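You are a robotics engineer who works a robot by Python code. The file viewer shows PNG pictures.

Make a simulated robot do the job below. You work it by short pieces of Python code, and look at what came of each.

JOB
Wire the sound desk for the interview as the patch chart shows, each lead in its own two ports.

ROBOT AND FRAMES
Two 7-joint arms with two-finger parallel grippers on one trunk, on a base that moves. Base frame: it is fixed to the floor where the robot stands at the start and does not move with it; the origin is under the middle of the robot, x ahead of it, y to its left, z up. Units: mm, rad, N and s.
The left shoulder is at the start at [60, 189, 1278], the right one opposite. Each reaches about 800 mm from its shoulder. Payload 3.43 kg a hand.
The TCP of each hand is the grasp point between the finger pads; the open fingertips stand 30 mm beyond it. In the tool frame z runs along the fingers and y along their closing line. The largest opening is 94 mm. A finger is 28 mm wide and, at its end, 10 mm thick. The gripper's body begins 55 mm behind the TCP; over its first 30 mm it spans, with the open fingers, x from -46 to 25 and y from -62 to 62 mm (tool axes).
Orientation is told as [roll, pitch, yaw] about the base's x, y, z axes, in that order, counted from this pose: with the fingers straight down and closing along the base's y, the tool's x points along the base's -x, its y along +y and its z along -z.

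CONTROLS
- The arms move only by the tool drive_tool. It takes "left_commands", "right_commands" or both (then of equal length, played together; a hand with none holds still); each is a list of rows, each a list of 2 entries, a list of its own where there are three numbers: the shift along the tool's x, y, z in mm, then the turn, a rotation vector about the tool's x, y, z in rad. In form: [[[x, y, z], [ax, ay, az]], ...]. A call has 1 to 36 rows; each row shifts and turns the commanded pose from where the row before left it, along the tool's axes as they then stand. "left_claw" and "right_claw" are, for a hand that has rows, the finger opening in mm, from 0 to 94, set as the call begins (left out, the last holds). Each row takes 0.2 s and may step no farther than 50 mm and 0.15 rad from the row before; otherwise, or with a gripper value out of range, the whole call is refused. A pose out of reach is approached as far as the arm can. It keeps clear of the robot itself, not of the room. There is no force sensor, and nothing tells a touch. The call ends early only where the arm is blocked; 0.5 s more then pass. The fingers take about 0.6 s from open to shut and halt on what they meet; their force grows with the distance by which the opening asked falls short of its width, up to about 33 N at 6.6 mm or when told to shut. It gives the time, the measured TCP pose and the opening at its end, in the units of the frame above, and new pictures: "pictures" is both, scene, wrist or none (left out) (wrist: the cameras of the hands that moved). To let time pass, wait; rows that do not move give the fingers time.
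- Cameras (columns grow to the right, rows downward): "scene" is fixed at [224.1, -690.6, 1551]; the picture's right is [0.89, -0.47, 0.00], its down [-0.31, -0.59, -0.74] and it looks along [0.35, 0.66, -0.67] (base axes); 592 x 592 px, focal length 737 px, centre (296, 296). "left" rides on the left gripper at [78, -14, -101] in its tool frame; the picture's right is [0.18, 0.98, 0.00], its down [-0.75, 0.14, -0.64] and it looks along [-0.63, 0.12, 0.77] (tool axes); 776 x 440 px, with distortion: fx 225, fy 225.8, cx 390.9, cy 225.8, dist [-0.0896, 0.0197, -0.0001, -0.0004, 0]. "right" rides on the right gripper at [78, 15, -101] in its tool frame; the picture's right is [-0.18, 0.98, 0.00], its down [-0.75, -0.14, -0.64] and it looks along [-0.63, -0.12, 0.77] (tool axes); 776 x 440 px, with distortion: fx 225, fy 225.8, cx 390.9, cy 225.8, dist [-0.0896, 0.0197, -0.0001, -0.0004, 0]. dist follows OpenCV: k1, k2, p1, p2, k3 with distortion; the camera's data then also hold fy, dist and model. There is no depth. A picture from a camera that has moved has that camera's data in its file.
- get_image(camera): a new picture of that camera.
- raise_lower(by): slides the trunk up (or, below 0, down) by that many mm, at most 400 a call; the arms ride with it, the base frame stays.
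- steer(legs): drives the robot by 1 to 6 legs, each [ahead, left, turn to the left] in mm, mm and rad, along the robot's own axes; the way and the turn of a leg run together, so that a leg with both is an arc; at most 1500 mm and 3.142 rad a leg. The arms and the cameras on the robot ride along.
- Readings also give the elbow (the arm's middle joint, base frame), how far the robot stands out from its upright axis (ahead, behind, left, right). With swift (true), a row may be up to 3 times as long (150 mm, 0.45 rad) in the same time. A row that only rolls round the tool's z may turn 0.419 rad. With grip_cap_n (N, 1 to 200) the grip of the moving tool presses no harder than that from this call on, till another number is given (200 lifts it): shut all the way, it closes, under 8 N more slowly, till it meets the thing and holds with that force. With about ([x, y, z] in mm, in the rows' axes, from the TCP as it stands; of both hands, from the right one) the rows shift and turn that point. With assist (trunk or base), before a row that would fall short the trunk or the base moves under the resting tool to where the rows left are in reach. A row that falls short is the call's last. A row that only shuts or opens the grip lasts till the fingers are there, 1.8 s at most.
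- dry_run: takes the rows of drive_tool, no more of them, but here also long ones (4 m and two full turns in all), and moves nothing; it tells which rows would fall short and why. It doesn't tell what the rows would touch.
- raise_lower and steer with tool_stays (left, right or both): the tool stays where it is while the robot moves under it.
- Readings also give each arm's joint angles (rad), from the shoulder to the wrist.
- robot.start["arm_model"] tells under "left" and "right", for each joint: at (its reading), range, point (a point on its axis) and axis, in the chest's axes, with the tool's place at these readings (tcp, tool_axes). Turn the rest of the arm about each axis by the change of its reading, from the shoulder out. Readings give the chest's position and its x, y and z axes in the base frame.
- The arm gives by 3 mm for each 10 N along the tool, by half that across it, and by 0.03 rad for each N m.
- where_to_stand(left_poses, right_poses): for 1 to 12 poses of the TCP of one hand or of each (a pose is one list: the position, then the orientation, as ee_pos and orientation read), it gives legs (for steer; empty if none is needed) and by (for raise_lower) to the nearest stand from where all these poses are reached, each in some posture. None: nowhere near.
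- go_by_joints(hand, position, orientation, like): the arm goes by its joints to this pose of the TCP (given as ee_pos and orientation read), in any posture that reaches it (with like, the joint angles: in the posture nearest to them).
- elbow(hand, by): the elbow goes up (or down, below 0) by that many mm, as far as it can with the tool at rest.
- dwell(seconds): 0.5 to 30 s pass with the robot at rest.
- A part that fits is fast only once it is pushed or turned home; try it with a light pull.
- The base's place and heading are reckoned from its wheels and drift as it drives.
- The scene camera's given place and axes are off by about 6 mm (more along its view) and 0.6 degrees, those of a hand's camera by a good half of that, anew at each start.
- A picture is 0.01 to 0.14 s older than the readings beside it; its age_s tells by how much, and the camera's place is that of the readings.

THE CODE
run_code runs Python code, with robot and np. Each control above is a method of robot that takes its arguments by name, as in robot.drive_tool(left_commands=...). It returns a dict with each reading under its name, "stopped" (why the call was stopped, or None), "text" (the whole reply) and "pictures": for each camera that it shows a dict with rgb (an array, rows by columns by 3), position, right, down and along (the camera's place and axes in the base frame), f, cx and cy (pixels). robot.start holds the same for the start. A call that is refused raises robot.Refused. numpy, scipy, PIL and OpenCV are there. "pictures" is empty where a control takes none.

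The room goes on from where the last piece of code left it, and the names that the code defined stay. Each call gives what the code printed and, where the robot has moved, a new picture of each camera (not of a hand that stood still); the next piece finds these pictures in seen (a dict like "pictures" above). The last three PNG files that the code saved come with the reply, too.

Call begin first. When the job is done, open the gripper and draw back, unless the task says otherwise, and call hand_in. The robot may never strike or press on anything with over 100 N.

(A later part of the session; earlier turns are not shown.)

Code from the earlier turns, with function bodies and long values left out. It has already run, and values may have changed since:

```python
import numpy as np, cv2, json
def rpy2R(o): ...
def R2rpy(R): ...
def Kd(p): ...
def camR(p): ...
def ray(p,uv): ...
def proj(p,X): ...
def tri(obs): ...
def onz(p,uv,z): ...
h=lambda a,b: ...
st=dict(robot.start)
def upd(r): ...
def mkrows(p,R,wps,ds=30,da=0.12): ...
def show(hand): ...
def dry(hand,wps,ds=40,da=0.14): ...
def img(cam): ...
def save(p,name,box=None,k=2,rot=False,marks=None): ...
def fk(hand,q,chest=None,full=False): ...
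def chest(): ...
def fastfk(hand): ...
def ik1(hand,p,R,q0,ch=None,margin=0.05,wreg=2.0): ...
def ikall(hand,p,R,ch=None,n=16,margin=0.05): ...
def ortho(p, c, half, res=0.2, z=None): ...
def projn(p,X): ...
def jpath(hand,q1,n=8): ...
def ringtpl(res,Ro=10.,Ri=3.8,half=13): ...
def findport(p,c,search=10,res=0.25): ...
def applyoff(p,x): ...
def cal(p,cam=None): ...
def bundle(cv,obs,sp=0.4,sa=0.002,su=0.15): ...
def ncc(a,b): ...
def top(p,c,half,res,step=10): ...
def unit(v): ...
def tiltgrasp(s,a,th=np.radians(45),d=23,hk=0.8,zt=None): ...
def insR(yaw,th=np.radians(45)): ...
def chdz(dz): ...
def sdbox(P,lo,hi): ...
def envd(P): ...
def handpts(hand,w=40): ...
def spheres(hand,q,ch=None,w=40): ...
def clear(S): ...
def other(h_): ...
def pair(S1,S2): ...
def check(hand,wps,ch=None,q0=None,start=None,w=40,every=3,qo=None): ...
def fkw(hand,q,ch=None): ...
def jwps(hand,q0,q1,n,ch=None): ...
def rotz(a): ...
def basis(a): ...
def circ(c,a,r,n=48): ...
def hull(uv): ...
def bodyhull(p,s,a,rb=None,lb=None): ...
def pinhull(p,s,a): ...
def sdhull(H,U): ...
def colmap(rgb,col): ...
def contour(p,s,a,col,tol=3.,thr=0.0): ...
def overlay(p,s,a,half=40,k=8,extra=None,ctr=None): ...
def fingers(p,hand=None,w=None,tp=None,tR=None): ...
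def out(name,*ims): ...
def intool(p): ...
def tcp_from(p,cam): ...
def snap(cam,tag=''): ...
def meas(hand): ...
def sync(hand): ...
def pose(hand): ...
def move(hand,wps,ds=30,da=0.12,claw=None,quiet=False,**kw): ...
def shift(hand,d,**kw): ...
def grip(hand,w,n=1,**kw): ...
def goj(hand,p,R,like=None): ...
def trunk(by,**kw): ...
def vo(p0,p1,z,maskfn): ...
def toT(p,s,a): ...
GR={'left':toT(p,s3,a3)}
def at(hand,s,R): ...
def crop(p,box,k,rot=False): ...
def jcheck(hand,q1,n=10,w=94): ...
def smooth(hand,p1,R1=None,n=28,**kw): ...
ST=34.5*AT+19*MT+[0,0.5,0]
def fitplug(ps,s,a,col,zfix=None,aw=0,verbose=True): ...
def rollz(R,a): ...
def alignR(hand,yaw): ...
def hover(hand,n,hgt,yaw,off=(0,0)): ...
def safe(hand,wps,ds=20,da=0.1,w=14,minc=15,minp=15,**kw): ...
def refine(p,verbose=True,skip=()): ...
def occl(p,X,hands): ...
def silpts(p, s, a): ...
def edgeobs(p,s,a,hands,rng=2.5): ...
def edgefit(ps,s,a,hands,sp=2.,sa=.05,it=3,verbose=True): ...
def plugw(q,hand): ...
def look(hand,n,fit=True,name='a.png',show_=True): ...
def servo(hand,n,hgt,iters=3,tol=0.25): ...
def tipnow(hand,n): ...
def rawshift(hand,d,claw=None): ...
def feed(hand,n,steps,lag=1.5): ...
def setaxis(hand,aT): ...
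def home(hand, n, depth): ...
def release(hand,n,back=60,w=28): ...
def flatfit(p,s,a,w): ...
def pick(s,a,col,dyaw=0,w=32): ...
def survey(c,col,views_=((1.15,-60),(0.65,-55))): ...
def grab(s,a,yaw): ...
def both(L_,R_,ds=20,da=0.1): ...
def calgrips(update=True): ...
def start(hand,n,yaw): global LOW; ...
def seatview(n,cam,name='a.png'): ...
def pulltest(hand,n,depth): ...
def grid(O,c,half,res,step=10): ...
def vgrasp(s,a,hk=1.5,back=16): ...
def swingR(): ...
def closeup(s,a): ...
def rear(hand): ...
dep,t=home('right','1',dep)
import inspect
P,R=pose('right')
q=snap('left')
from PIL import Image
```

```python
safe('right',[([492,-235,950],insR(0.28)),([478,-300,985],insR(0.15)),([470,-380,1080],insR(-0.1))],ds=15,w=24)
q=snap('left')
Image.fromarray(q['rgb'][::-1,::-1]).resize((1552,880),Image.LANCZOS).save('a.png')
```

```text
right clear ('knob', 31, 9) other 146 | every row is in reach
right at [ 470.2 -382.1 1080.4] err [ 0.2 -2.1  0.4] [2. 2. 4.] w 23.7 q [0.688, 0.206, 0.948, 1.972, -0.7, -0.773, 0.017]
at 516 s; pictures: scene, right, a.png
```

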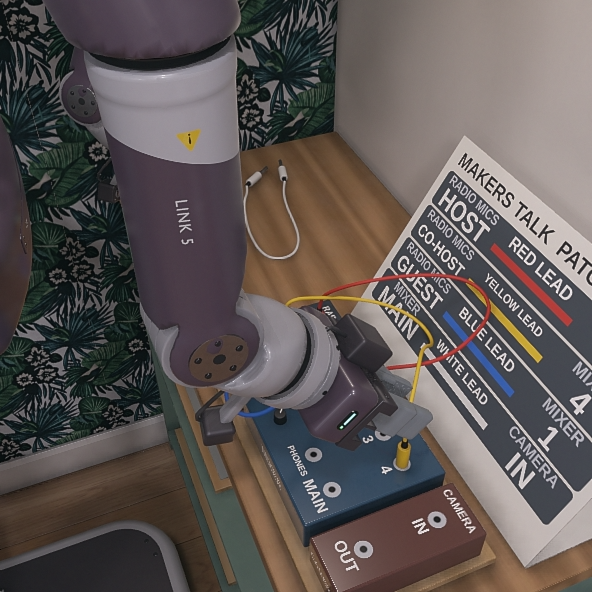

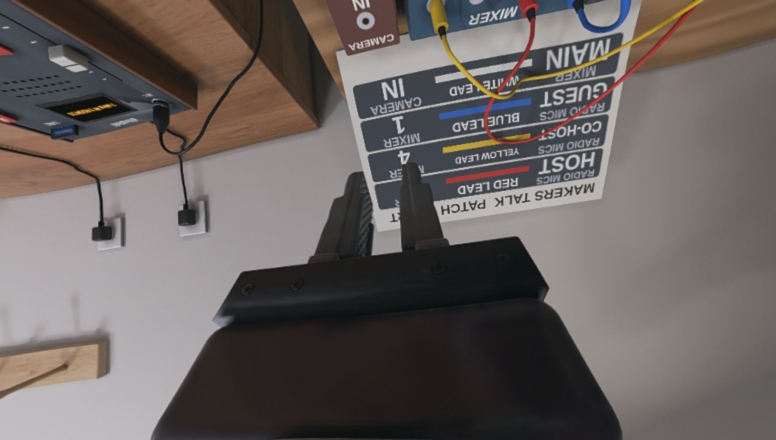

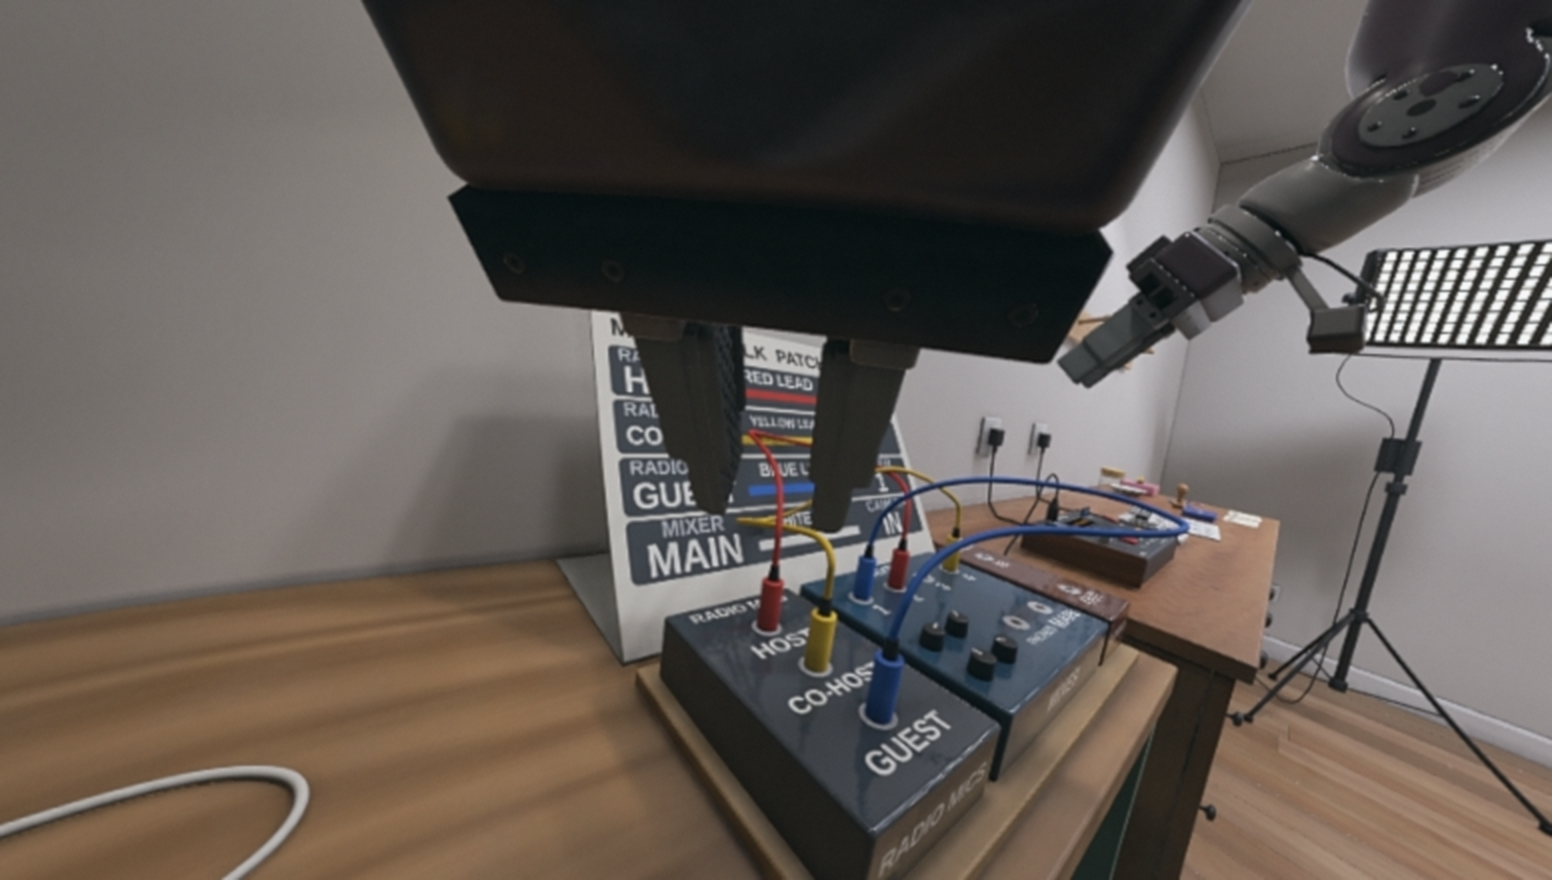

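```python
L0=cal(snap('left'))
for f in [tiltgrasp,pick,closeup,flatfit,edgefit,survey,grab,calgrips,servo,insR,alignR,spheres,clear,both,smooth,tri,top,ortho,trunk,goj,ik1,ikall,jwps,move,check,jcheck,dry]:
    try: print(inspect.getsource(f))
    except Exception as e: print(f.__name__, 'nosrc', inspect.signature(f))
```

```text
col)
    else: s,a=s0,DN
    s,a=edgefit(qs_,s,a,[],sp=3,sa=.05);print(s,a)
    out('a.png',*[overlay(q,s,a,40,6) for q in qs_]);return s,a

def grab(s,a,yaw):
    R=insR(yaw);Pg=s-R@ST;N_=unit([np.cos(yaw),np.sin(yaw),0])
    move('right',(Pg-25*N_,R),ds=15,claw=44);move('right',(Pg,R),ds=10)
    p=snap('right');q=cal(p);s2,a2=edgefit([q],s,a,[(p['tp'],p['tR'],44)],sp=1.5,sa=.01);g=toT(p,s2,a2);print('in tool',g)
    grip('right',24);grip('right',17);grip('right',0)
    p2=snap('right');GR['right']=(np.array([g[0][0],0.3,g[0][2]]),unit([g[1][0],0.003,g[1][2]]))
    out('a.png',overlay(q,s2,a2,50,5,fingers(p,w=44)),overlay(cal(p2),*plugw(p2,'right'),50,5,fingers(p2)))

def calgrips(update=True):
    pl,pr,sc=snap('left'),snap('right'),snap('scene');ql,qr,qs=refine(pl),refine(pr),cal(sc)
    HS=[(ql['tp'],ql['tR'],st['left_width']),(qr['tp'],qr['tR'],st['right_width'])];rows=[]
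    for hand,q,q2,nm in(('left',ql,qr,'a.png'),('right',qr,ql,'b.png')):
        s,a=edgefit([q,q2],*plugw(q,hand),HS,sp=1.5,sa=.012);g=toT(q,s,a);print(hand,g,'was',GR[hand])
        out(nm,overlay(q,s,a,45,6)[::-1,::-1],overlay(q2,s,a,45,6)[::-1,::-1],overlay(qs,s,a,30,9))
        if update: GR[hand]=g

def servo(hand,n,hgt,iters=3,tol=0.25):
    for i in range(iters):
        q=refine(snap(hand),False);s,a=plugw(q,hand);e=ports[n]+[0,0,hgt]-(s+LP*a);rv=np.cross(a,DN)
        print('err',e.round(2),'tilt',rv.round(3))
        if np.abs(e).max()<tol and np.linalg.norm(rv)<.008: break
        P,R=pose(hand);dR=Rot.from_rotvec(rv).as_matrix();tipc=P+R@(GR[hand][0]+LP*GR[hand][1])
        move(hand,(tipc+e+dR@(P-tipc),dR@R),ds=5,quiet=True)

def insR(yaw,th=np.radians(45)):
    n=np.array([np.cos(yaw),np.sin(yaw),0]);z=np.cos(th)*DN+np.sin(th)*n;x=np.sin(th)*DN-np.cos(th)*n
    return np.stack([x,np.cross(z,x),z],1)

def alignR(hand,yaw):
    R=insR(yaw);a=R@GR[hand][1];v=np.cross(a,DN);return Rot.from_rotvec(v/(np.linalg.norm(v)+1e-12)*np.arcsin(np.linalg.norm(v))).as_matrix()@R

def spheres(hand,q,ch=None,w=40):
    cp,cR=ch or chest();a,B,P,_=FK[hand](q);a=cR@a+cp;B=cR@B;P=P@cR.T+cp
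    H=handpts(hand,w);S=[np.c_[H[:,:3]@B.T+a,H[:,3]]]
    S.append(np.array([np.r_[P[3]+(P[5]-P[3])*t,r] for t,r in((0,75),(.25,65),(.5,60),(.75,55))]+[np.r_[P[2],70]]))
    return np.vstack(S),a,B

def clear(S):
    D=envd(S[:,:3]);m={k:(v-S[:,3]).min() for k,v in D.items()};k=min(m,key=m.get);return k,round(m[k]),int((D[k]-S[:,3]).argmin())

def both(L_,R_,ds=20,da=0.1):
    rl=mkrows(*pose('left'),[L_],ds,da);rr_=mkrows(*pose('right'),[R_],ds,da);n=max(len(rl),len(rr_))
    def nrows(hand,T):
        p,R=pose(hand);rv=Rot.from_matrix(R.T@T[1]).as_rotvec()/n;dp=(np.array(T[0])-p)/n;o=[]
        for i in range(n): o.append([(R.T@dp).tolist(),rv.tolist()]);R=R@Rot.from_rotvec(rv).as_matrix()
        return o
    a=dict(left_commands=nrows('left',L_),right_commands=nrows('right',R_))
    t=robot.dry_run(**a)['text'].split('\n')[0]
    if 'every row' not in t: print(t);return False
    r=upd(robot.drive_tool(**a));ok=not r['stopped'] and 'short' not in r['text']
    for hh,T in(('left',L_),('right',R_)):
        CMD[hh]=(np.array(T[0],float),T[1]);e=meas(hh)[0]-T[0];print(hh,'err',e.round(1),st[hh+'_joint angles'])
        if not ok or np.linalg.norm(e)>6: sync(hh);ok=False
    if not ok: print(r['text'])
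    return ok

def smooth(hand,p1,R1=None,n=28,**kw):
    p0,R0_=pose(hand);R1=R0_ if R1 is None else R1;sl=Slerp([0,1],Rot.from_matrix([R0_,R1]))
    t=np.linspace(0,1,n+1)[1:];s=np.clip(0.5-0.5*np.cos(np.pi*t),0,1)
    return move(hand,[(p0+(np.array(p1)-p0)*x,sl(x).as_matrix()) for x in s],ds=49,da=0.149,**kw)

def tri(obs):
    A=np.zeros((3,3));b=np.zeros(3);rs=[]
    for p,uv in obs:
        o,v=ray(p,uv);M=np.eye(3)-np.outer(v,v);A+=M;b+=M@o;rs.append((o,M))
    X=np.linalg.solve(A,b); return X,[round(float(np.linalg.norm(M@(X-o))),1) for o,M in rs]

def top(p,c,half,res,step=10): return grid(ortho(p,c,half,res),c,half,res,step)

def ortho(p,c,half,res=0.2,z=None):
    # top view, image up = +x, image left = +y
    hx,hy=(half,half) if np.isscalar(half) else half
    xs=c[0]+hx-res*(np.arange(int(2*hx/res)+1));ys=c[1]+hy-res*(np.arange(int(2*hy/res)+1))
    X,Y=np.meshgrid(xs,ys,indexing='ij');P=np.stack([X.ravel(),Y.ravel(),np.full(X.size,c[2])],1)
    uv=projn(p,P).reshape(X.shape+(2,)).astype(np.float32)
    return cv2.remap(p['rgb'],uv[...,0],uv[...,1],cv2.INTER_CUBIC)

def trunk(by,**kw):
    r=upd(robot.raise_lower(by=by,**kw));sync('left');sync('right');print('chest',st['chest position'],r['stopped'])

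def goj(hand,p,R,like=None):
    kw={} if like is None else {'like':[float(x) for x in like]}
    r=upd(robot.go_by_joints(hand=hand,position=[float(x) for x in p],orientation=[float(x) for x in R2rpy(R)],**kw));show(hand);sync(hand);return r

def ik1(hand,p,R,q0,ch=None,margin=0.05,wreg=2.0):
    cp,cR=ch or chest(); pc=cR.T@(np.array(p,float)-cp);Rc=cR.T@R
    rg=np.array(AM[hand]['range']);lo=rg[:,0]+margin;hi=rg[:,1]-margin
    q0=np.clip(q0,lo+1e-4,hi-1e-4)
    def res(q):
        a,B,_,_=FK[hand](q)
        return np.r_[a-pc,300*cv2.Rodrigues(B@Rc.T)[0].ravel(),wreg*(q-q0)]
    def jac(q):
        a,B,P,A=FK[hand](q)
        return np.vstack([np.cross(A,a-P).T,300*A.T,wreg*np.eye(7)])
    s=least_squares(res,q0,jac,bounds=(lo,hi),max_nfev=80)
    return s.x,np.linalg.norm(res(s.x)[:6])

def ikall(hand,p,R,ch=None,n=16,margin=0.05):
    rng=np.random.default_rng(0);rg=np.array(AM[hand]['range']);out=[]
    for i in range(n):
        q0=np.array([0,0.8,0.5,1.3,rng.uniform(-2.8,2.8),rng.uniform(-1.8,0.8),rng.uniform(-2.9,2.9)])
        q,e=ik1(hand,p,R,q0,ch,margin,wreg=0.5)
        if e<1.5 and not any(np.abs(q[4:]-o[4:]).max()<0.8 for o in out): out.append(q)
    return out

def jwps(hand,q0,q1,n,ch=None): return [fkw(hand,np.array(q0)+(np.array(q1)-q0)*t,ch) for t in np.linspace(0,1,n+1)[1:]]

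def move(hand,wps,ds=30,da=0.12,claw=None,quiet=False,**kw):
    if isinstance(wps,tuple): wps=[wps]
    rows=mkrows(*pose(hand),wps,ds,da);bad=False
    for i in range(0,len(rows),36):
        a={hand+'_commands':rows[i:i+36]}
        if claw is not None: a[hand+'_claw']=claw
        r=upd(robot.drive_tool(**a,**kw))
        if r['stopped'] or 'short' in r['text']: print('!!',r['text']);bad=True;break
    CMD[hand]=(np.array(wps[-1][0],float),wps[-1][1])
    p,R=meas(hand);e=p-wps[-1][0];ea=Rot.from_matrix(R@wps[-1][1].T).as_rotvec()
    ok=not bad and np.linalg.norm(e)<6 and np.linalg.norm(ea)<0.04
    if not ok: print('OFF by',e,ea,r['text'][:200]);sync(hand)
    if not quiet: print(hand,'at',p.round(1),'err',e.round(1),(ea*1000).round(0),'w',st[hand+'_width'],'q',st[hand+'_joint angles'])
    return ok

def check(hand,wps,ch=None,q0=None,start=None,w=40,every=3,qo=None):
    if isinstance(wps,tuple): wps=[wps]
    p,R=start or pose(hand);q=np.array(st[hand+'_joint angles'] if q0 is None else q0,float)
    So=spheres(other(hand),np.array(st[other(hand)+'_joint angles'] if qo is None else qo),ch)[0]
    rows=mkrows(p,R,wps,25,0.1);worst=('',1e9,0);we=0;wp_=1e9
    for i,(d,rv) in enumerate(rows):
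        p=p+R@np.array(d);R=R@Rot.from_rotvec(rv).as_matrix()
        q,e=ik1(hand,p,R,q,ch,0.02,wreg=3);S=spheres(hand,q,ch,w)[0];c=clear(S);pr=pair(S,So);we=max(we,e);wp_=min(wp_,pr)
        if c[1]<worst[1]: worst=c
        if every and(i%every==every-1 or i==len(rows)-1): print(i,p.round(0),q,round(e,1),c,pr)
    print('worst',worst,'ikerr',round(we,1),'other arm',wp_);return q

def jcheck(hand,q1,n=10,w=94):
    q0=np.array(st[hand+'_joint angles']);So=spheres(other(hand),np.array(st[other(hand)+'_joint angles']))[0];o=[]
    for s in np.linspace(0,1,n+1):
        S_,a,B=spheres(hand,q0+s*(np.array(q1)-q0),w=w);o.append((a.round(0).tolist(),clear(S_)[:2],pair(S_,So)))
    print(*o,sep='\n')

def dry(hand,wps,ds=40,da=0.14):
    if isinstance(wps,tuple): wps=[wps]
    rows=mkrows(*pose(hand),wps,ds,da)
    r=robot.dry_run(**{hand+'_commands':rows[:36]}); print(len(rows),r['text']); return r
at 516 s; pictures: none, as the robot has not moved
```

```python
print(ST,GR)
for dz in (0,110):
  for yaw in (-0.3,-0.5,-0.7,-0.9,-1.1):
    p,R=hover('left','MAIN',-30,yaw)
    sol=ikall('left',p,R,chdz(dz))
    print(dz,yaw,[(q.round(2).tolist(),clear(spheres('left',q,chdz(dz),14)[0])) for q in sol])
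```

```text
[10.96  0.5  37.83] {'left': (array([ 6.47,  0.88, 43.05]), array([0.74, 0.01, 0.67])), 'right': (array([12.16,  0.06, 40.84]), array([ 0.71, -0.  ,  0.71]))}
0 -0.3 [([-1.26, 1.28, 0.72, 0.66, 1.53, -0.7, -0.64], ('box', 4, 9)), ([-1.26, 1.4, 0.36, 1.0, -1.74, 0.71, 2.66], ('box', 4, 9))]
0 -0.5 [([-1.2, 1.15, 0.94, 0.62, 1.2, -0.6, -0.52], ('box', 4, 9)), ([-1.2, 1.29, 0.52, 1.05, -2.11, 0.66, 2.83], ('box', 4, 9))]
0 -0.7 [([-1.13, 1.09, 1.0, 0.7, 0.76, -0.56, -0.3], ('box', 4, 9)), ([-1.13, 1.18, 0.73, 0.98, -2.47, 0.63, 2.95], ('box', 4, 9))]
0 -0.9 [([-1.04, 1.17, 0.71, 1.07, 0.28, -0.65, -0.05], ('box', 4, 9)), ([-1.04, 1.0, 1.27, 0.45, -2.74, 0.44, 2.95], ('box', 4, 9))]
0 -1.1 [([-0.95, 1.26, 0.5, 1.26, -0.08, -0.71, 0.04], ('box', 4, 9))]
110 -0.3 [([-1.26, 1.99, 0.18, 0.38, 1.67, -0.7, -0.83], ('box', 4, 9)), ([-1.26, 2.03, 0.01, 0.57, -1.54, 0.7, 2.4], ('box', 4, 9))]
110 -0.5 [([-1.2, 1.78, 0.53, 0.33, 1.3, -0.58, -0.64], ('box', 4, 9)), ([-1.2, 1.84, 0.22, 0.7, -2.0, 0.62, 2.69], ('box', 4, 9))]
110 -0.7 [([-1.13, 1.68, 0.73, 0.28, 0.89, -0.49, -0.45], ('box', 4, 9)), ([-1.13, 1.74, 0.38, 0.72, -2.43, 0.59, 2.9], ('box', 4, 9))]
110 -0.9 [([-1.04, 1.68, 0.5, 0.7, 0.31, -0.58, -0.09], ('box', 4, 9)), ([-1.04, 1.63, 0.82, 0.27, -2.74, 0.44, 2.95], ('box', 4, 9))]
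110 -1.1 [([-0.95, 1.74, 0.31, 0.89, -0.09, -0.64, 0.04], ('box', 4, 9))]
at 516 s; pictures: none, as the robot has not moved
```

```python
print({k:v for k,v in st.items() if 'joint' not in k})
safe('right',([470,-420,1190],insR(-0.25)),w=24)
safe('left',[([490,70,1030],insR(-0.8)),([560,150,1030],insR(-0.2))],w=32,claw=32)
sc=cal(snap('scene'));L1=cal(snap('left'))
out('a.png',top(sc,np.array([670,250,807.]),(130,150),0.4,20))
out('b.png',top(L1,np.array([670,250,807.]),(130,150),0.4,20))
```

```text
{'stopped': None, 'text': "time_s: 515.6\nleft_ee_pos: [480.0, 11.1, 999.4]\nleft_orientation: [-0.003, -0.786, -0.898]\nleft_width: 26.6\nleft_joint angles: [-0.136, 0.742, 0.714, 2.079, -0.51, -1.115, -0.267]\nleft_elbow: [458.1, 108.9, 1408.0]\nright_ee_pos: [470.8, -382.4, 1080.8]\nright_orientation: [0.004, -0.784, -0.101]\nright_width: 23.7\nright_joint angles: [0.688, 0.206, 0.948, 1.972, -0.7, -0.773, 0.017]\nright_elbow: [296.4, -338.9, 1495.3]\nright joints allow a turn about the tool's z of: [3.142, -3.316]\ntrunk travel left (down, up): [-879.0, 111.0]\nrobot x, y, heading: [119.3, -13.3, -0.097]\nstands out: [416.0, 253.0, 262.0, 396.0]\nchest position: [121.2, -11.4, 1306.8]\nchest axes: [[0.9954, -0.0959, -0.0011], [0.0959, 0.9954, 0.0007], [0.0011, -0.0008, 1.0]]", 'time_s': 515.6, 'left_ee_pos': [480.0, 11.1, 999.4], 'left_orientation': [-0.003, -0.786, -0.898], 'left_width': 26.6, 'left_elbow': [458.1, 108.9, 1408.0], 'right_ee_pos': [470.8, -382.4, 1080.8], 'right_orientation': [0.004, -0.784, -0.101], 'right_width': 23.7, 'right_elbow': [296.4, -338.9, 1495.3], 'trunk travel left (down, up)': [-879.0, 111.0], 'robot x, y, heading': [119.3, -13.3, -0.097], 'stands out': [416.0, 253.0, 262.0, 396.0], 'chest position': [121.2, -11.4, 1306.8], 'chest axes':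 [[0.9954, -0.0959, -0.0011], [0.0959, 0.9954, 0.0007], [0.0011, -0.0008, 1.0]], 'pictures': {'scene': {'position': array([ 224.1, -690.6, 1551. ]), 'right': array([ 0.89, -0.47,  0.  ]), 'down': array([-0.31, -0.59, -0.74]), 'along': array([ 0.35,  0.66, -0.67]), 'f': 736.7, 'cx': 296.0, 'cy': 296.0, 'age_s': 0.122, 'rgb': array([[[ 41,  38,  38],
        [ 54,  52,  51],
        [ 67,  64,  62],
        ...,
        [173, 160, 155],
        [174, 161, 156],
        [173, 159, 155]],

       [[ 79,  77,  76],
        [ 69,  67,  65],
        [ 67,  65,  63],
        ...,
        [173, 161, 156],
        [173, 161, 156],
        [173, 161, 156]],

       [[ 41,  42,  41],
        [ 35,  35,  34],
        [ 45,  43,  42],
        ...,
        [173, 161, 157],
        [173, 161, 157],
        [174, 162, 158]],

       ...,

       [[ 35,  34,  37],
        [ 35,  34,  36],
        [ 34,  34,  36],
        ...,
        [ 71,  85,  81],
        [ 70,  84,  79],
        [ 71,  85,  80]],

       [[ 36,  35,  37],
        [ 35,  34,  36],
        [ 35,  34,  36],
        ...,
        [ 70,  84,  80],
        [ 70,  84,  79],
        [ 70,  84,  79]],

       [[ 37,  34,  37],
        [ 34,  32,  36],
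        [ 36,  35,  37],
        ...,
        [ 71,  84,  80],
        [ 72,  85,  80],
        [ 72,  85,  79]]], shape=(592, 592, 3), dtype=uint8)}, 'right': {'position': array([ 269.5,  -33. , 1215.3]), 'right': array([ 0.18,  0.98, -0.  ]), 'down': array([ 0.75, -0.14,  0.64]), 'along': array([ 0.63, -0.12, -0.77]), 'f': 225.0, 'cx': 390.9, 'cy': 225.8, 'fy': 225.8, 'dist': array([-0.09,  0.02, -0.  , -0.  ,  0.  ]), 'model': 'radial', 'age_s': 0.027, 'rgb': array([[[138, 111,  92],
        [138, 111,  92],
        [139, 111,  92],
        ...,
        [ 13,  24,  24],
        [ 12,  23,  22],
        [ 12,  23,  21]],

       [[139, 112,  93],
        [139, 111,  92],
        [139, 111,  92],
        ...,
        [ 12,  21,  21],
        [ 12,  21,  20],
        [ 13,  22,  21]],

       [[138, 111,  91],
        [138, 111,  92],
        [139, 111,  92],
        ...,
        [ 12,  19,  19],
        [ 15,  22,  21],
        [ 23,  29,  29]],

       ...,

       [[165, 160, 163],
        [163, 159, 162],
        [164, 160, 162],
        ...,
        [ 54,  57,  58],
        [ 34,  38,  38],
        [ 19,  23,  24]],

       [[164, 159, 162],
        [164, 159, 162],
        [163, 159, 162],
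        ...,
        [ 75,  76,  77],
        [ 67,  69,  69],
        [ 46,  49,  50]],

       [[164, 159, 162],
        [164, 159, 162],
        [163, 158, 162],
        ...,
        [ 72,  73,  74],
        [ 83,  83,  84],
        [ 76,  77,  78]]], shape=(440, 776, 3), dtype=uint8)}, 'left': {'position': array([ 379.9,  269.9, 1240.1]), 'right': array([-0.18,  0.98, -0.  ]), 'down': array([0.75, 0.14, 0.64]), 'along': array([ 0.63,  0.12, -0.77]), 'f': 225.0, 'cx': 390.9, 'cy': 225.8, 'fy': 225.8, 'dist': array([-0.09,  0.02, -0.  , -0.  ,  0.  ]), 'model': 'radial', 'age_s': 0.04, 'rgb': array([[[147, 131, 116],
        [152, 137, 121],
        [155, 140, 124],
        ...,
        [ 13,  25,  25],
        [ 14,  25,  26],
        [ 14,  24,  26]],

       [[134, 117, 103],
        [138, 122, 107],
        [147, 131, 115],
        ...,
        [ 14,  25,  25],
        [ 14,  25,  25],
        [ 13,  23,  24]],

       [[124, 109,  98],
        [127, 112,  99],
        [129, 113,  99],
        ...,
        [ 15,  26,  26],
        [ 13,  24,  24],
        [ 13,  23,  24]],

       ...,

       [[172, 168, 165],
        [172, 167, 164],
        [171, 166, 163],
        ...,
        [ 14,  22,  24],
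        [ 14,  23,  25],
        [ 14,  22,  25]],

       [[172, 167, 164],
        [171, 166, 164],
        [171, 165, 163],
        ...,
        [ 14,  22,  24],
        [ 14,  22,  24],
        [ 14,  22,  24]],

       [[171, 165, 164],
        [171, 166, 165],
        [172, 166, 164],
        ...,
        [ 14,  23,  26],
        [ 16,  24,  26],
        [ 15,  23,  25]]], shape=(440, 776, 3), dtype=uint8)}}, 'arm_model': {'left': {'at': [0.2344, 0.5503, 0.05463, 1.81305, 0.0, 0.72309, -0.23457], 'range': [[-2.25147, 2.25147], [-0.31416, 2.70526], [-0.45379, 1.65806], [0.03491, 2.56563], [-2.86234, 2.86234], [-2.00713, 0.95993], [-3.00197, 3.00197]], 'point': [[58.2, 188.0, -99.4], [58.0, 187.9, 0.6], [138.5, 207.1, 136.1], [253.9, 234.7, 247.1], [335.0, 254.0, 205.4], [453.7, 282.4, 67.8], [453.8, 282.5, -2.2]], 'axis': [[-0.0016, -0.0007, 1.0], [-0.2323, 0.9726, 0.0003], [-0.2323, 0.9726, 0.0003], [-0.2323, 0.9726, 0.0003], [-0.6452, -0.1543, 0.7483], [-0.2323, 0.9726, 0.0003], [-0.0022, -0.0008, 1.0]], 'slides': [False, False, False, False, False, False, False], 'tcp': [454.1, 282.6, -137.2], 'tool_axes': [[-1.0, 0.0, -0.0022], [0.0, 1.0, 0.0008], [0.0022, 0.0008, -1.0]]}, 'right': {'at': [-0.45588, 0.38345, 0.12392, 2.17712, -0.00017, 0.4564, 0.45588], 'range': [[-2.25147, 2.25147], [-0.31416, 2.70526], [-0.45379, 1.65806], [0.03491, 2.56563], [-2.86234, 2.86234], [-2.00713, 0.95993], [-3.00197, 3.00197]], 'point': [[58.2, -189.7, -99.6], [58.0, -189.7, 0.4], [111.1, -163.7, 147.7], [207.4, -116.4, 269.8], [269.7, -85.9, 207.5], [342.8, -50.0, 42.6], [343.0, -50.0, -27.4]], 'axis': [[0.0016, 0.0007, -1.0], [-0.4403, 0.8978, -0.0001], [-0.4403, 0.8978, -0.0001], [-0.4403, 0.8978, -0.0001], [0.3975, 0.1949, -0.8967], [-0.4405, 0.8977, -0.0002], [0.002, 0.0008, -1.0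]], 'slides': [False, False, False, False, False, False, False], 'tcp': [343.2, -49.9, -162.4], 'tool_axes': [[-1.0, -0.0002, -0.002], [-0.0002, 1.0, 0.0008], [0.002, 0.0008, -1.0]]}}, 'left hand out of reach, approached as far as the arm can': "row 4 (row 4: the arm would meet the robot's body; short by 12.0 mm and 0.0 rad)", 'right hand out of reach, approached as far as the arm can': 'row 1'}
right clear ('box', 209, 6) other 240 | every row is in reach
right at [ 469.1 -422.5 1189.7] err [-0.9 -2.5 -0.3] [ 4. -1.  4.] w 23.7 q [0.733, 0.0, 0.609, 2.175, -0.906, -0.518, 0.405]
left clear ('box', 125, 6) other 246 | every row is in reach
left at [ 560.6  152.2 1028.7] err [ 0.6  2.2 -1.3] [ 1.  0. -0.] w 31.7 q [0.141, 0.637, 0.66, 2.105, -0.199, -1.038, -0.073]
at 520 s; pictures: scene, right, left, a.png, b.png
```

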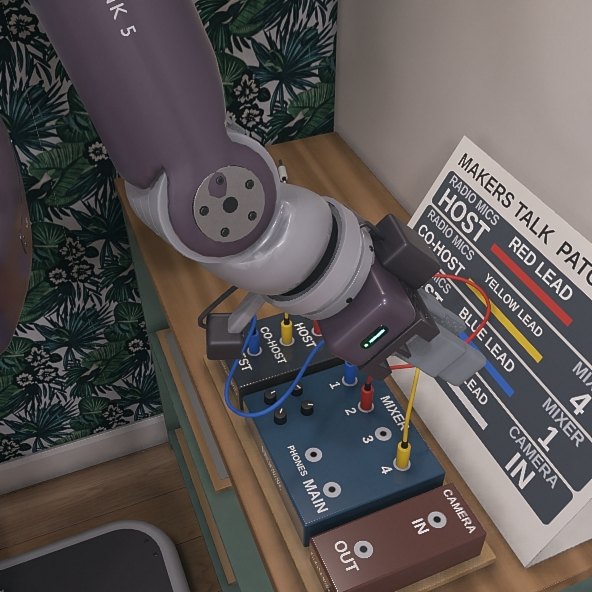

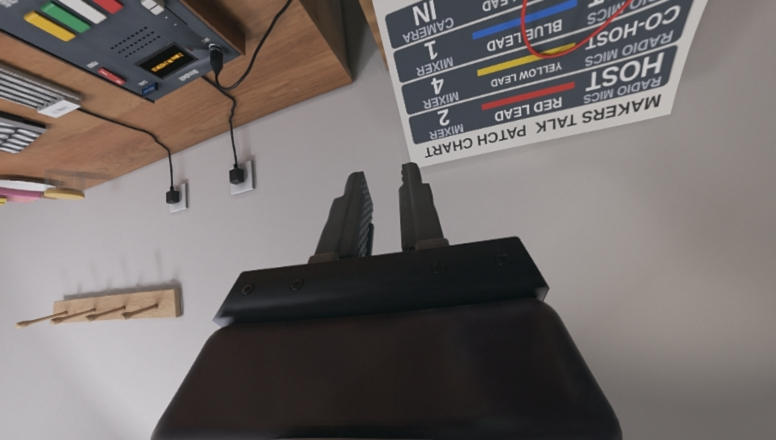

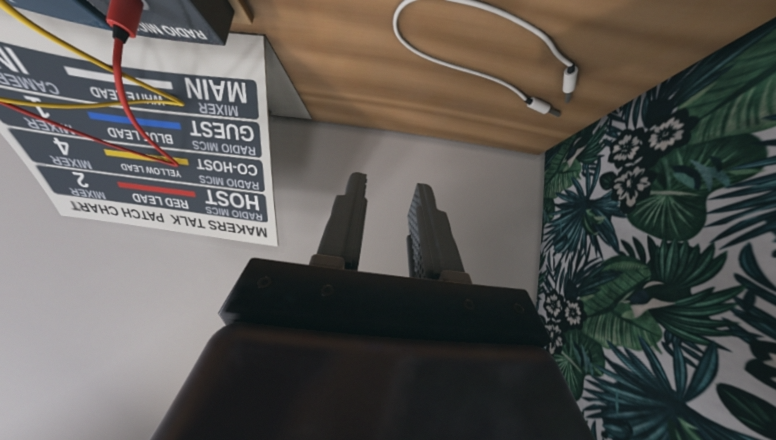

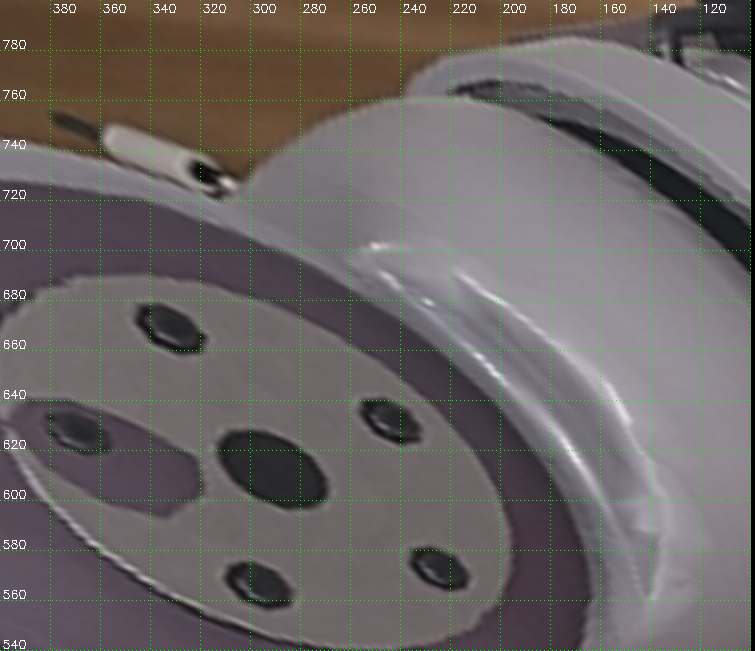

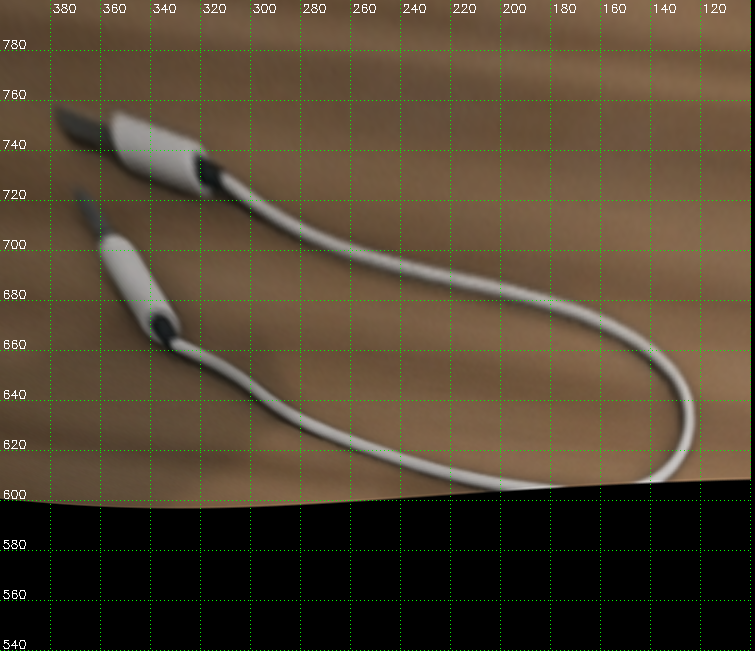

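```python
s=np.array([743,352,807.]);a=unit([11,31,0])
s,a=flatfit(snap('left'),s,a,32)
out('a.png',overlay(cal(snap('left')),s,a,40,8))
pg,Rg=tiltgrasp(s,a);print(pg,R2rpy(Rg))
for dz in (0,-120,-160):
    print(dz,[(q.round(2).tolist(),clear(spheres('left',q,chdz(dz),32)[0])) for q in ikall('left',pg,Rg,chdz(dz))])
q0=np.array(st['left_joint angles']);qb=[0,.5,.9,1.3,1.3,-.8,1.3]
qc,e=ik1('left',pg+[-20,-20,200],Rg,[.2,.8,.8,.8,2.4,-1.2,2.55]);print(qc,e)
wps=jwps('left',q0,qb,4)+jwps('left',np.array(qb),qc,4)
check('left',wps,w=32);dry('left',wps)
print('')
```

```text
flatfit [742.57 349.19 807.  ] [0.31 0.95 0.  ] 0.02
[732.   316.54 831.91] [ 0.    0.79 -1.88]
0 [([0.11, 2.05, -0.15, 0.49, -1.13, 0.83, -1.06], ('table', 2, 0)), ([0.11, 2.01, -0.03, 0.37, 2.04, -0.85, 2.04], ('table', 2, 3))]
-120 [([0.11, 1.43, 0.05, 1.1, -1.31, 0.76, -0.8], ('table', 2, 3)), ([0.11, 1.25, 0.52, 0.72, 1.92, -0.79, 2.21], ('table', 2, 3))]
-160 [([0.11, 1.31, 0.07, 1.2, -1.3, 0.77, -0.82], ('table', 2, 3)), ([0.11, 1.11, 0.56, 0.81, 1.94, -0.8, 2.19], ('table', 2, 3))]
[ 0.07  0.84  0.82  0.8   1.98 -0.83  2.18] 0.00928295384404904
2 [ 585.  173. 1036.] [ 0.13  0.65  0.64  2.06 -0.05 -1.05  0.09] 0.0 ('chart', 176, 6) 263
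5 [ 610.  197. 1041.] [ 0.11  0.67  0.61  2.    0.11 -1.03  0.23] 0.0 ('chart', 195, 8) 262
8 [ 629.  216. 1049.] [ 0.1   0.68  0.59  1.95  0.26 -1.02  0.4 ] 0.0 ('chart', 199, 18) 262
11 [ 645.  233. 1059.] [ 0.08  0.69  0.57  1.9   0.42 -1.    0.56] 0.0 ('left', 183, 3) 261
14 [ 659.  248. 1068.] [ 0.06  0.71  0.54  1.85  0.57 -0.97  0.72] 0.0 ('left', 169, 3) 260
17 [ 668.  257. 1077.] [ 0.05  0.71  0.53  1.8   0.71 -0.95  0.89] 0.0 ('chart', 162, 33) 258
20 [ 677.  266. 1085.] [ 0.04  0.72  0.5   1.74  0.87 -0.91  1.04] 0.0 ('chart', 145, 33) 257
23 [ 682.  266. 1090.] [ 0.02  0.72  0.49  1.7   0.99 -0.89  1.21] 0.0 ('left', 147, 0) 256
26 [ 687.  266. 1095.] [ 0.    0.72  0.47  1.66  1.12 -0.86  1.35] 0.0 ('left', 143, 0) 254
29 [ 692.  268. 1095.] [ 0.    0.74  0.46  1.61  1.23 -0.83  1.49] 0.0 ('back', 132, 33) 255
32 [ 697.  277. 1088.] [ 0.01  0.78  0.45  1.54  1.33 -0.83  1.63] 0.0 ('back', 124, 33) 258
35 [ 700.  283. 1079.] [ 0.02  0.82  0.44  1.47  1.43 -0.82  1.76] 0.0 ('back', 122, 33) 261
38 [ 704.  289. 1069.] [ 0.04  0.86  0.43  1.4   1.53 -0.81  1.89] 0.0 ('left', 117, 6) 264
41 [ 706.  293. 1058.] [ 0.04  0.91  0.41  1.33  1.64 -0.81  2.02] 0.0 ('left', 113, 6) 268
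44 [ 709.  295. 1046.] [ 0.06  0.95  0.4   1.26  1.75 -0.8   2.17] 0.0 ('left', 112, 6) 272
47 [ 712.  297. 1032.] [ 0.07  1.01  0.39  1.18  1.87 -0.79  2.33] 0.0 ('left', 114, 6) 276
worst ('left', 112, 6) ikerr 0.0 other arm 254
33 every row is in reach
at 520 s; pictures: scene, a.png
```

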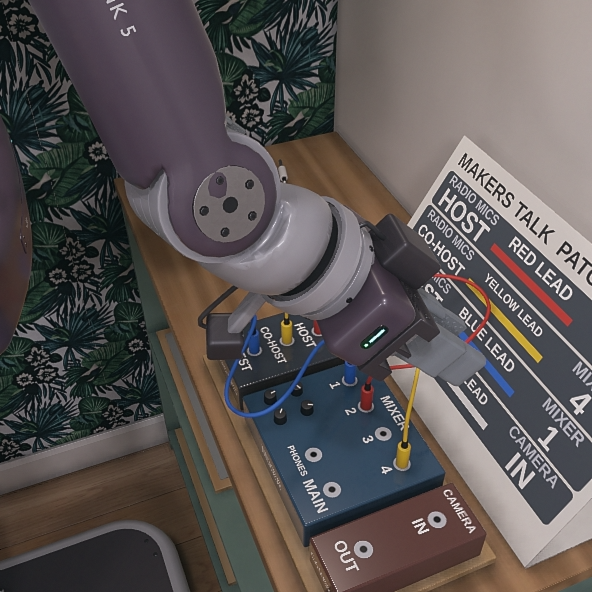

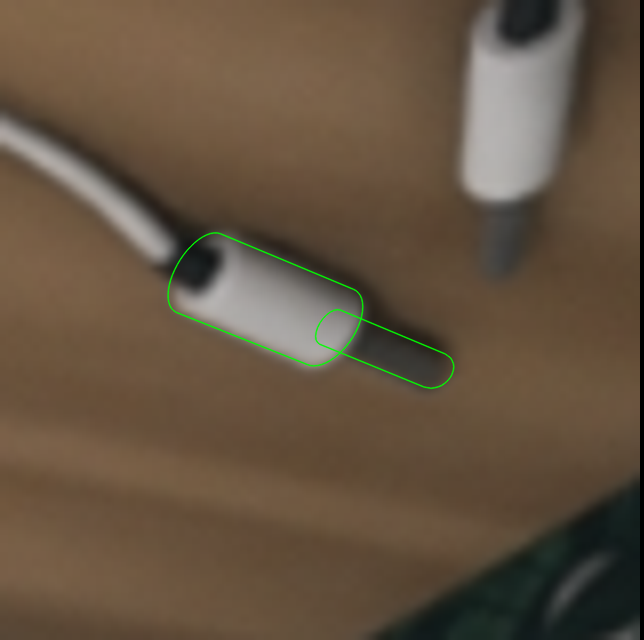

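```python
if move('left',wps,ds=30,da=0.12,claw=32):
    trunk(-120)
    safe('left',(pg+[0,0,45],Rg),w=32)
    p=snap('left');s,a=flatfit(p,s,a,32)
    out('a.png',overlay(cal(p),s,a,70,6,fingers(p)))
```

```text
left at [ 712.7  297.6 1031.6] err [ 0.7  1.1 -0.3] [ 0.  4. -0.] w 31.7 q [0.072, 1.0, 0.386, 1.194, 1.868, -0.789, 2.335]
chest [121.0, -10.9, 1189.5] None
left clear ('table', 47, 0) other 281 | every row is in reach
left at [731.7 317.1 875.4] err [-0.3  0.5 -1.5] [-3.  2. -4.] w 31.7 q [0.115, 1.187, 0.302, 1.054, 1.871, -0.771, 2.278]
flatfit [744.28 350.43 807.  ] [0.35 0.94 0.  ] 0.02
at 533 s; pictures: scene, right, left, a.png
```

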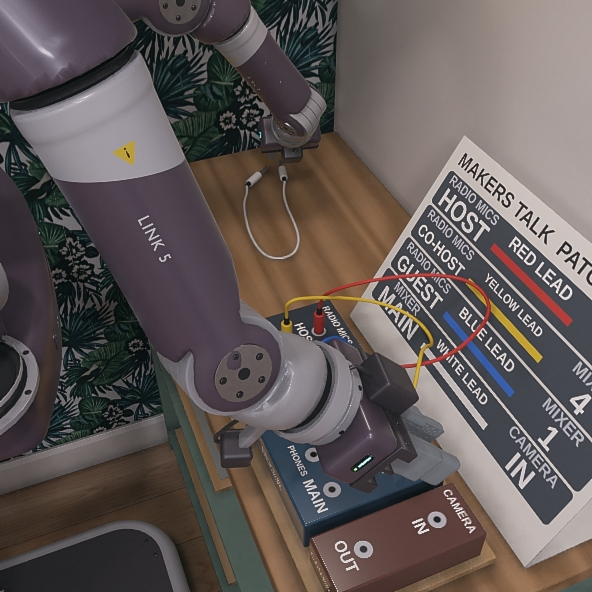

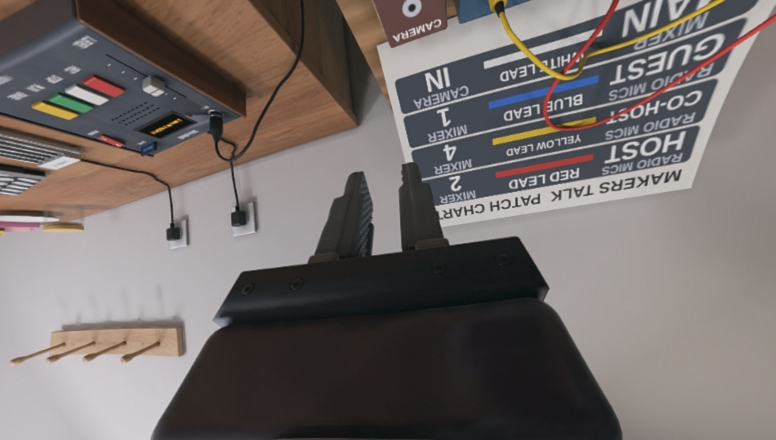

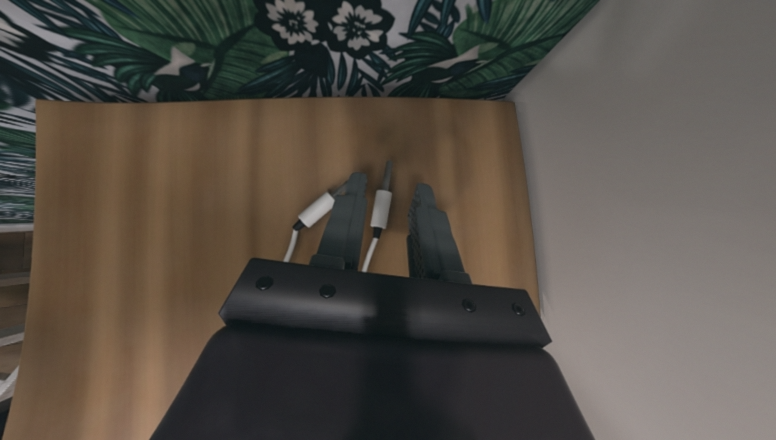

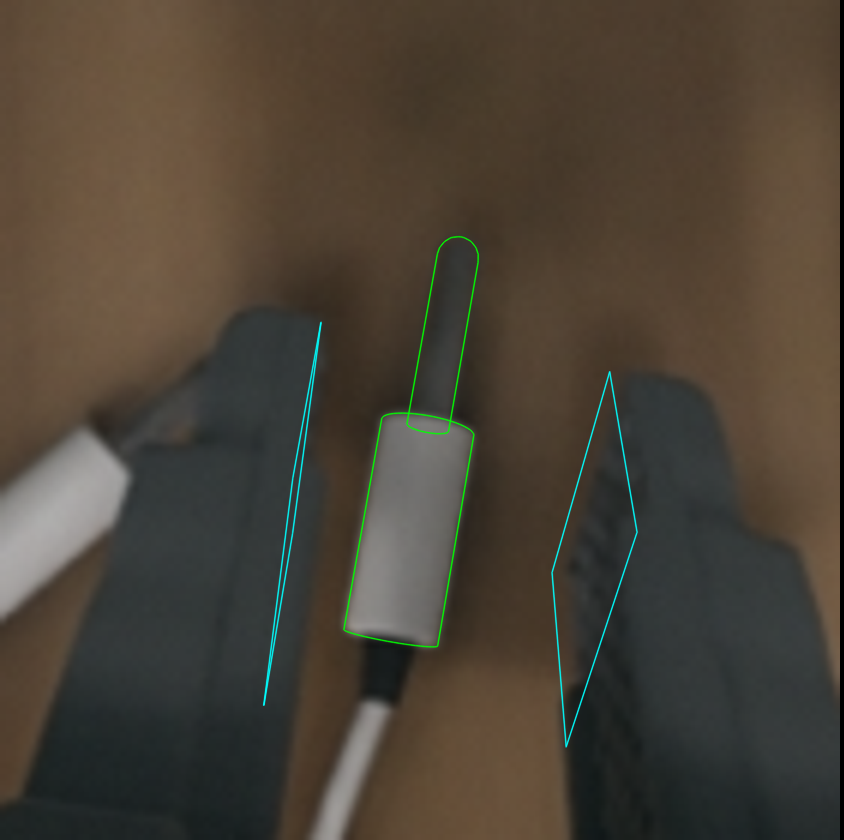

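```python
s,a=pick(s,a,'white')
```

```text
left at [734.2 318.  844.9] err [ 1.8 -0.3 -0.9] [ 3. -2. -3.] w 31.7 q [0.119, 1.267, 0.316, 0.99, 1.805, -0.744, 2.316]
flatfit [744.05 350.09 807.  ] [0.35 0.94 0.  ] 0.13
left at [732.4 319.2 838.2] err [ 2.   0.2 -0.5] [ 3. -3.  1.] w 31.7 q [0.12, 1.283, 0.319, 0.977, 1.792, -0.742, 2.328]
left at [732.6 319.8 832.2] err [ 2.2  0.7 -0.4] [ 3. -3.  1.] w 31.7 q [0.122, 1.304, 0.316, 0.962, 1.791, -0.74, 2.33]
flatfit [744.18 350.44 807.  ] [0.35 0.94 0.  ] 0.06
in tool [ 5.89  0.49 41.48] [0.7  0.   0.71] K behind shoulder 22.147333641841197 K z 801.1368665707134
at 535 s; pictures: scene, left, a.png
```

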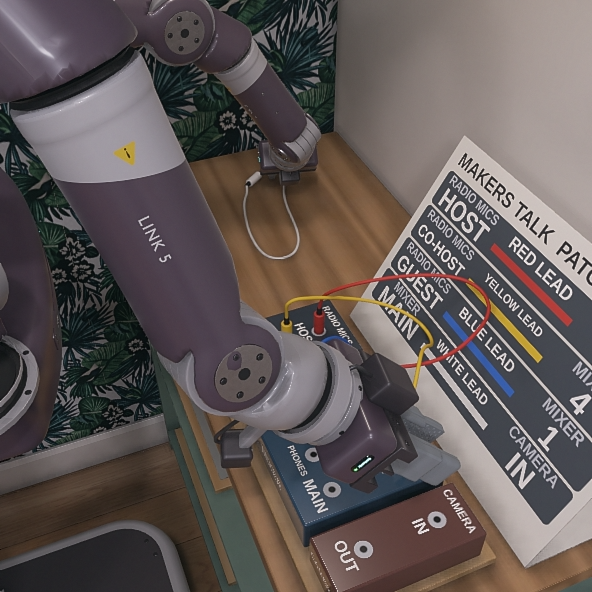

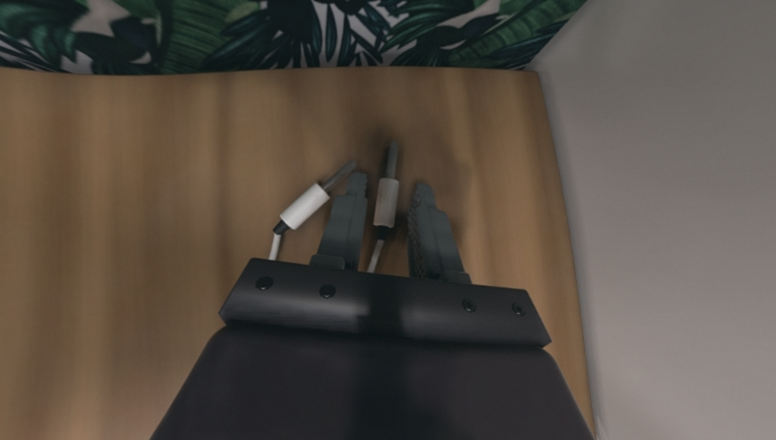

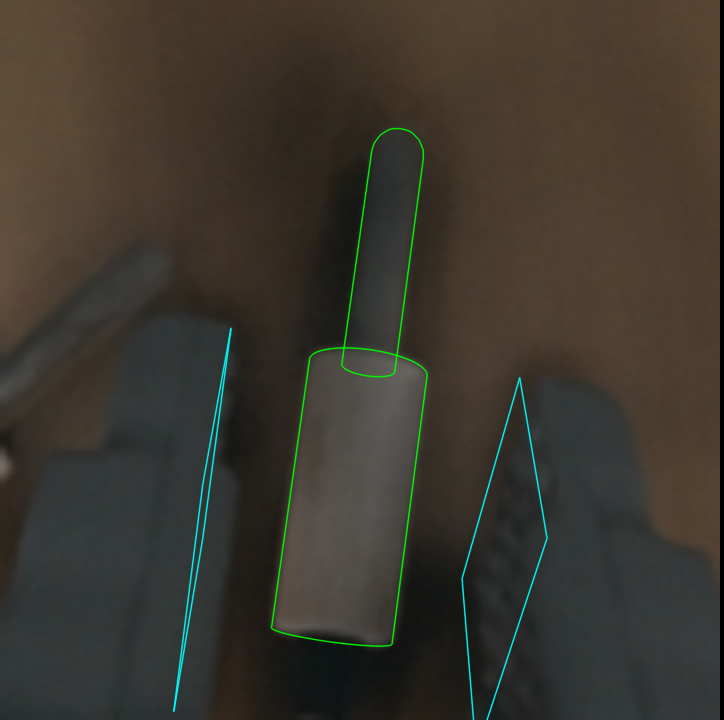

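```python
closeup(s,a)
```

```text
left width 12.5 None
flatfit [743.63 349.55 807.  ] [0.34 0.94 0.  ] -0.07
(array([ 5.46,  0.5 , 42.48]), array([ 0.7 , -0.01,  0.71]))
left at [732.  319.5 882.4] err [ 1.6  0.5 -0.3] [ 2. -2.  1.] w 12.5 q [0.122, 1.14, 0.34, 1.082, 1.813, -0.745, 2.299]
at 537 s; pictures: scene, left, b.png
```

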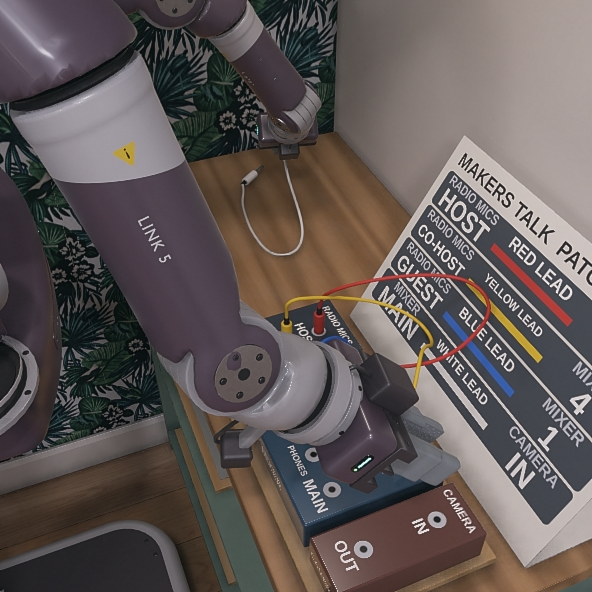

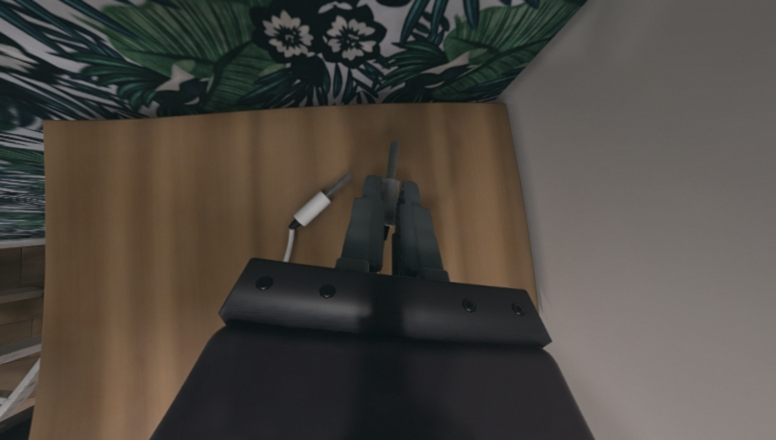

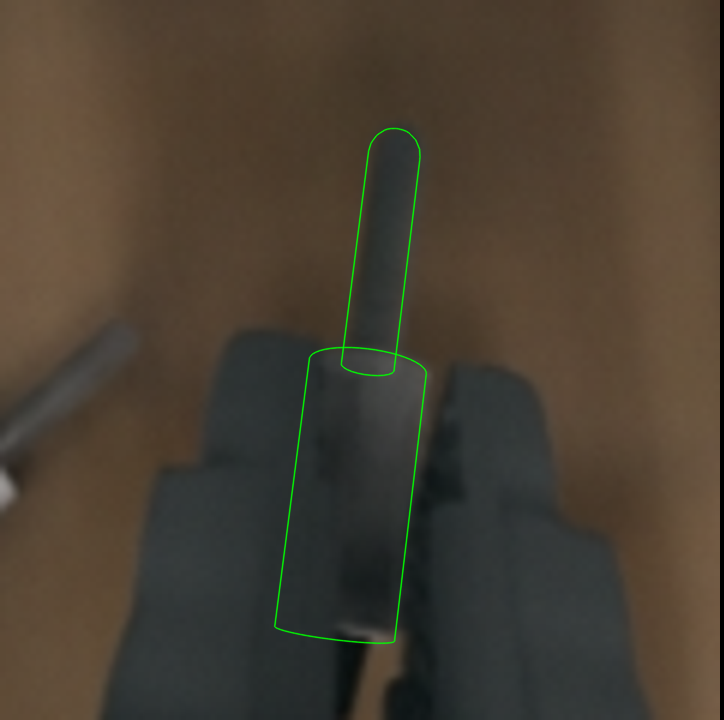

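```python
trunk(120)
Rh=rpy2R([0,.785,-1.9])
if safe('left',[([690,260,1150],Rh),([660,215,1270],Rh)],ds=20):
    safe('right',[([450,-250,1130],insR(0.2))],w=70,claw=70)
print(check('left',([640,185,1420],Rh),every=0))
```

```text
chest [122.2, -10.0, 1305.5] None
left clear ('left', 98, 6) other 235 | every row is in reach
left at [ 659.   215.3 1272.1] err [-1.   0.3  2.1] [-3. -3. -3.] w 12.5 q [-0.122, 0.415, 0.234, 1.581, 2.197, -1.047, 2.016]
right clear ('knob', 225, 9) other 230 | every row is in reach
right at [ 450.2 -250.  1130.1] err [ 0.2 -0.   0.1] [-5. -1. -0.] w 70.6 q [0.37, -0.079, 0.93, 2.295, -0.656, -0.791, -0.012]
worst ('back', 171, 21) ikerr 0.0 other arm 228
[-0.21  0.34  0.05  1.42  2.34 -1.39  1.72]
at 546 s; pictures: scene, right, left
```

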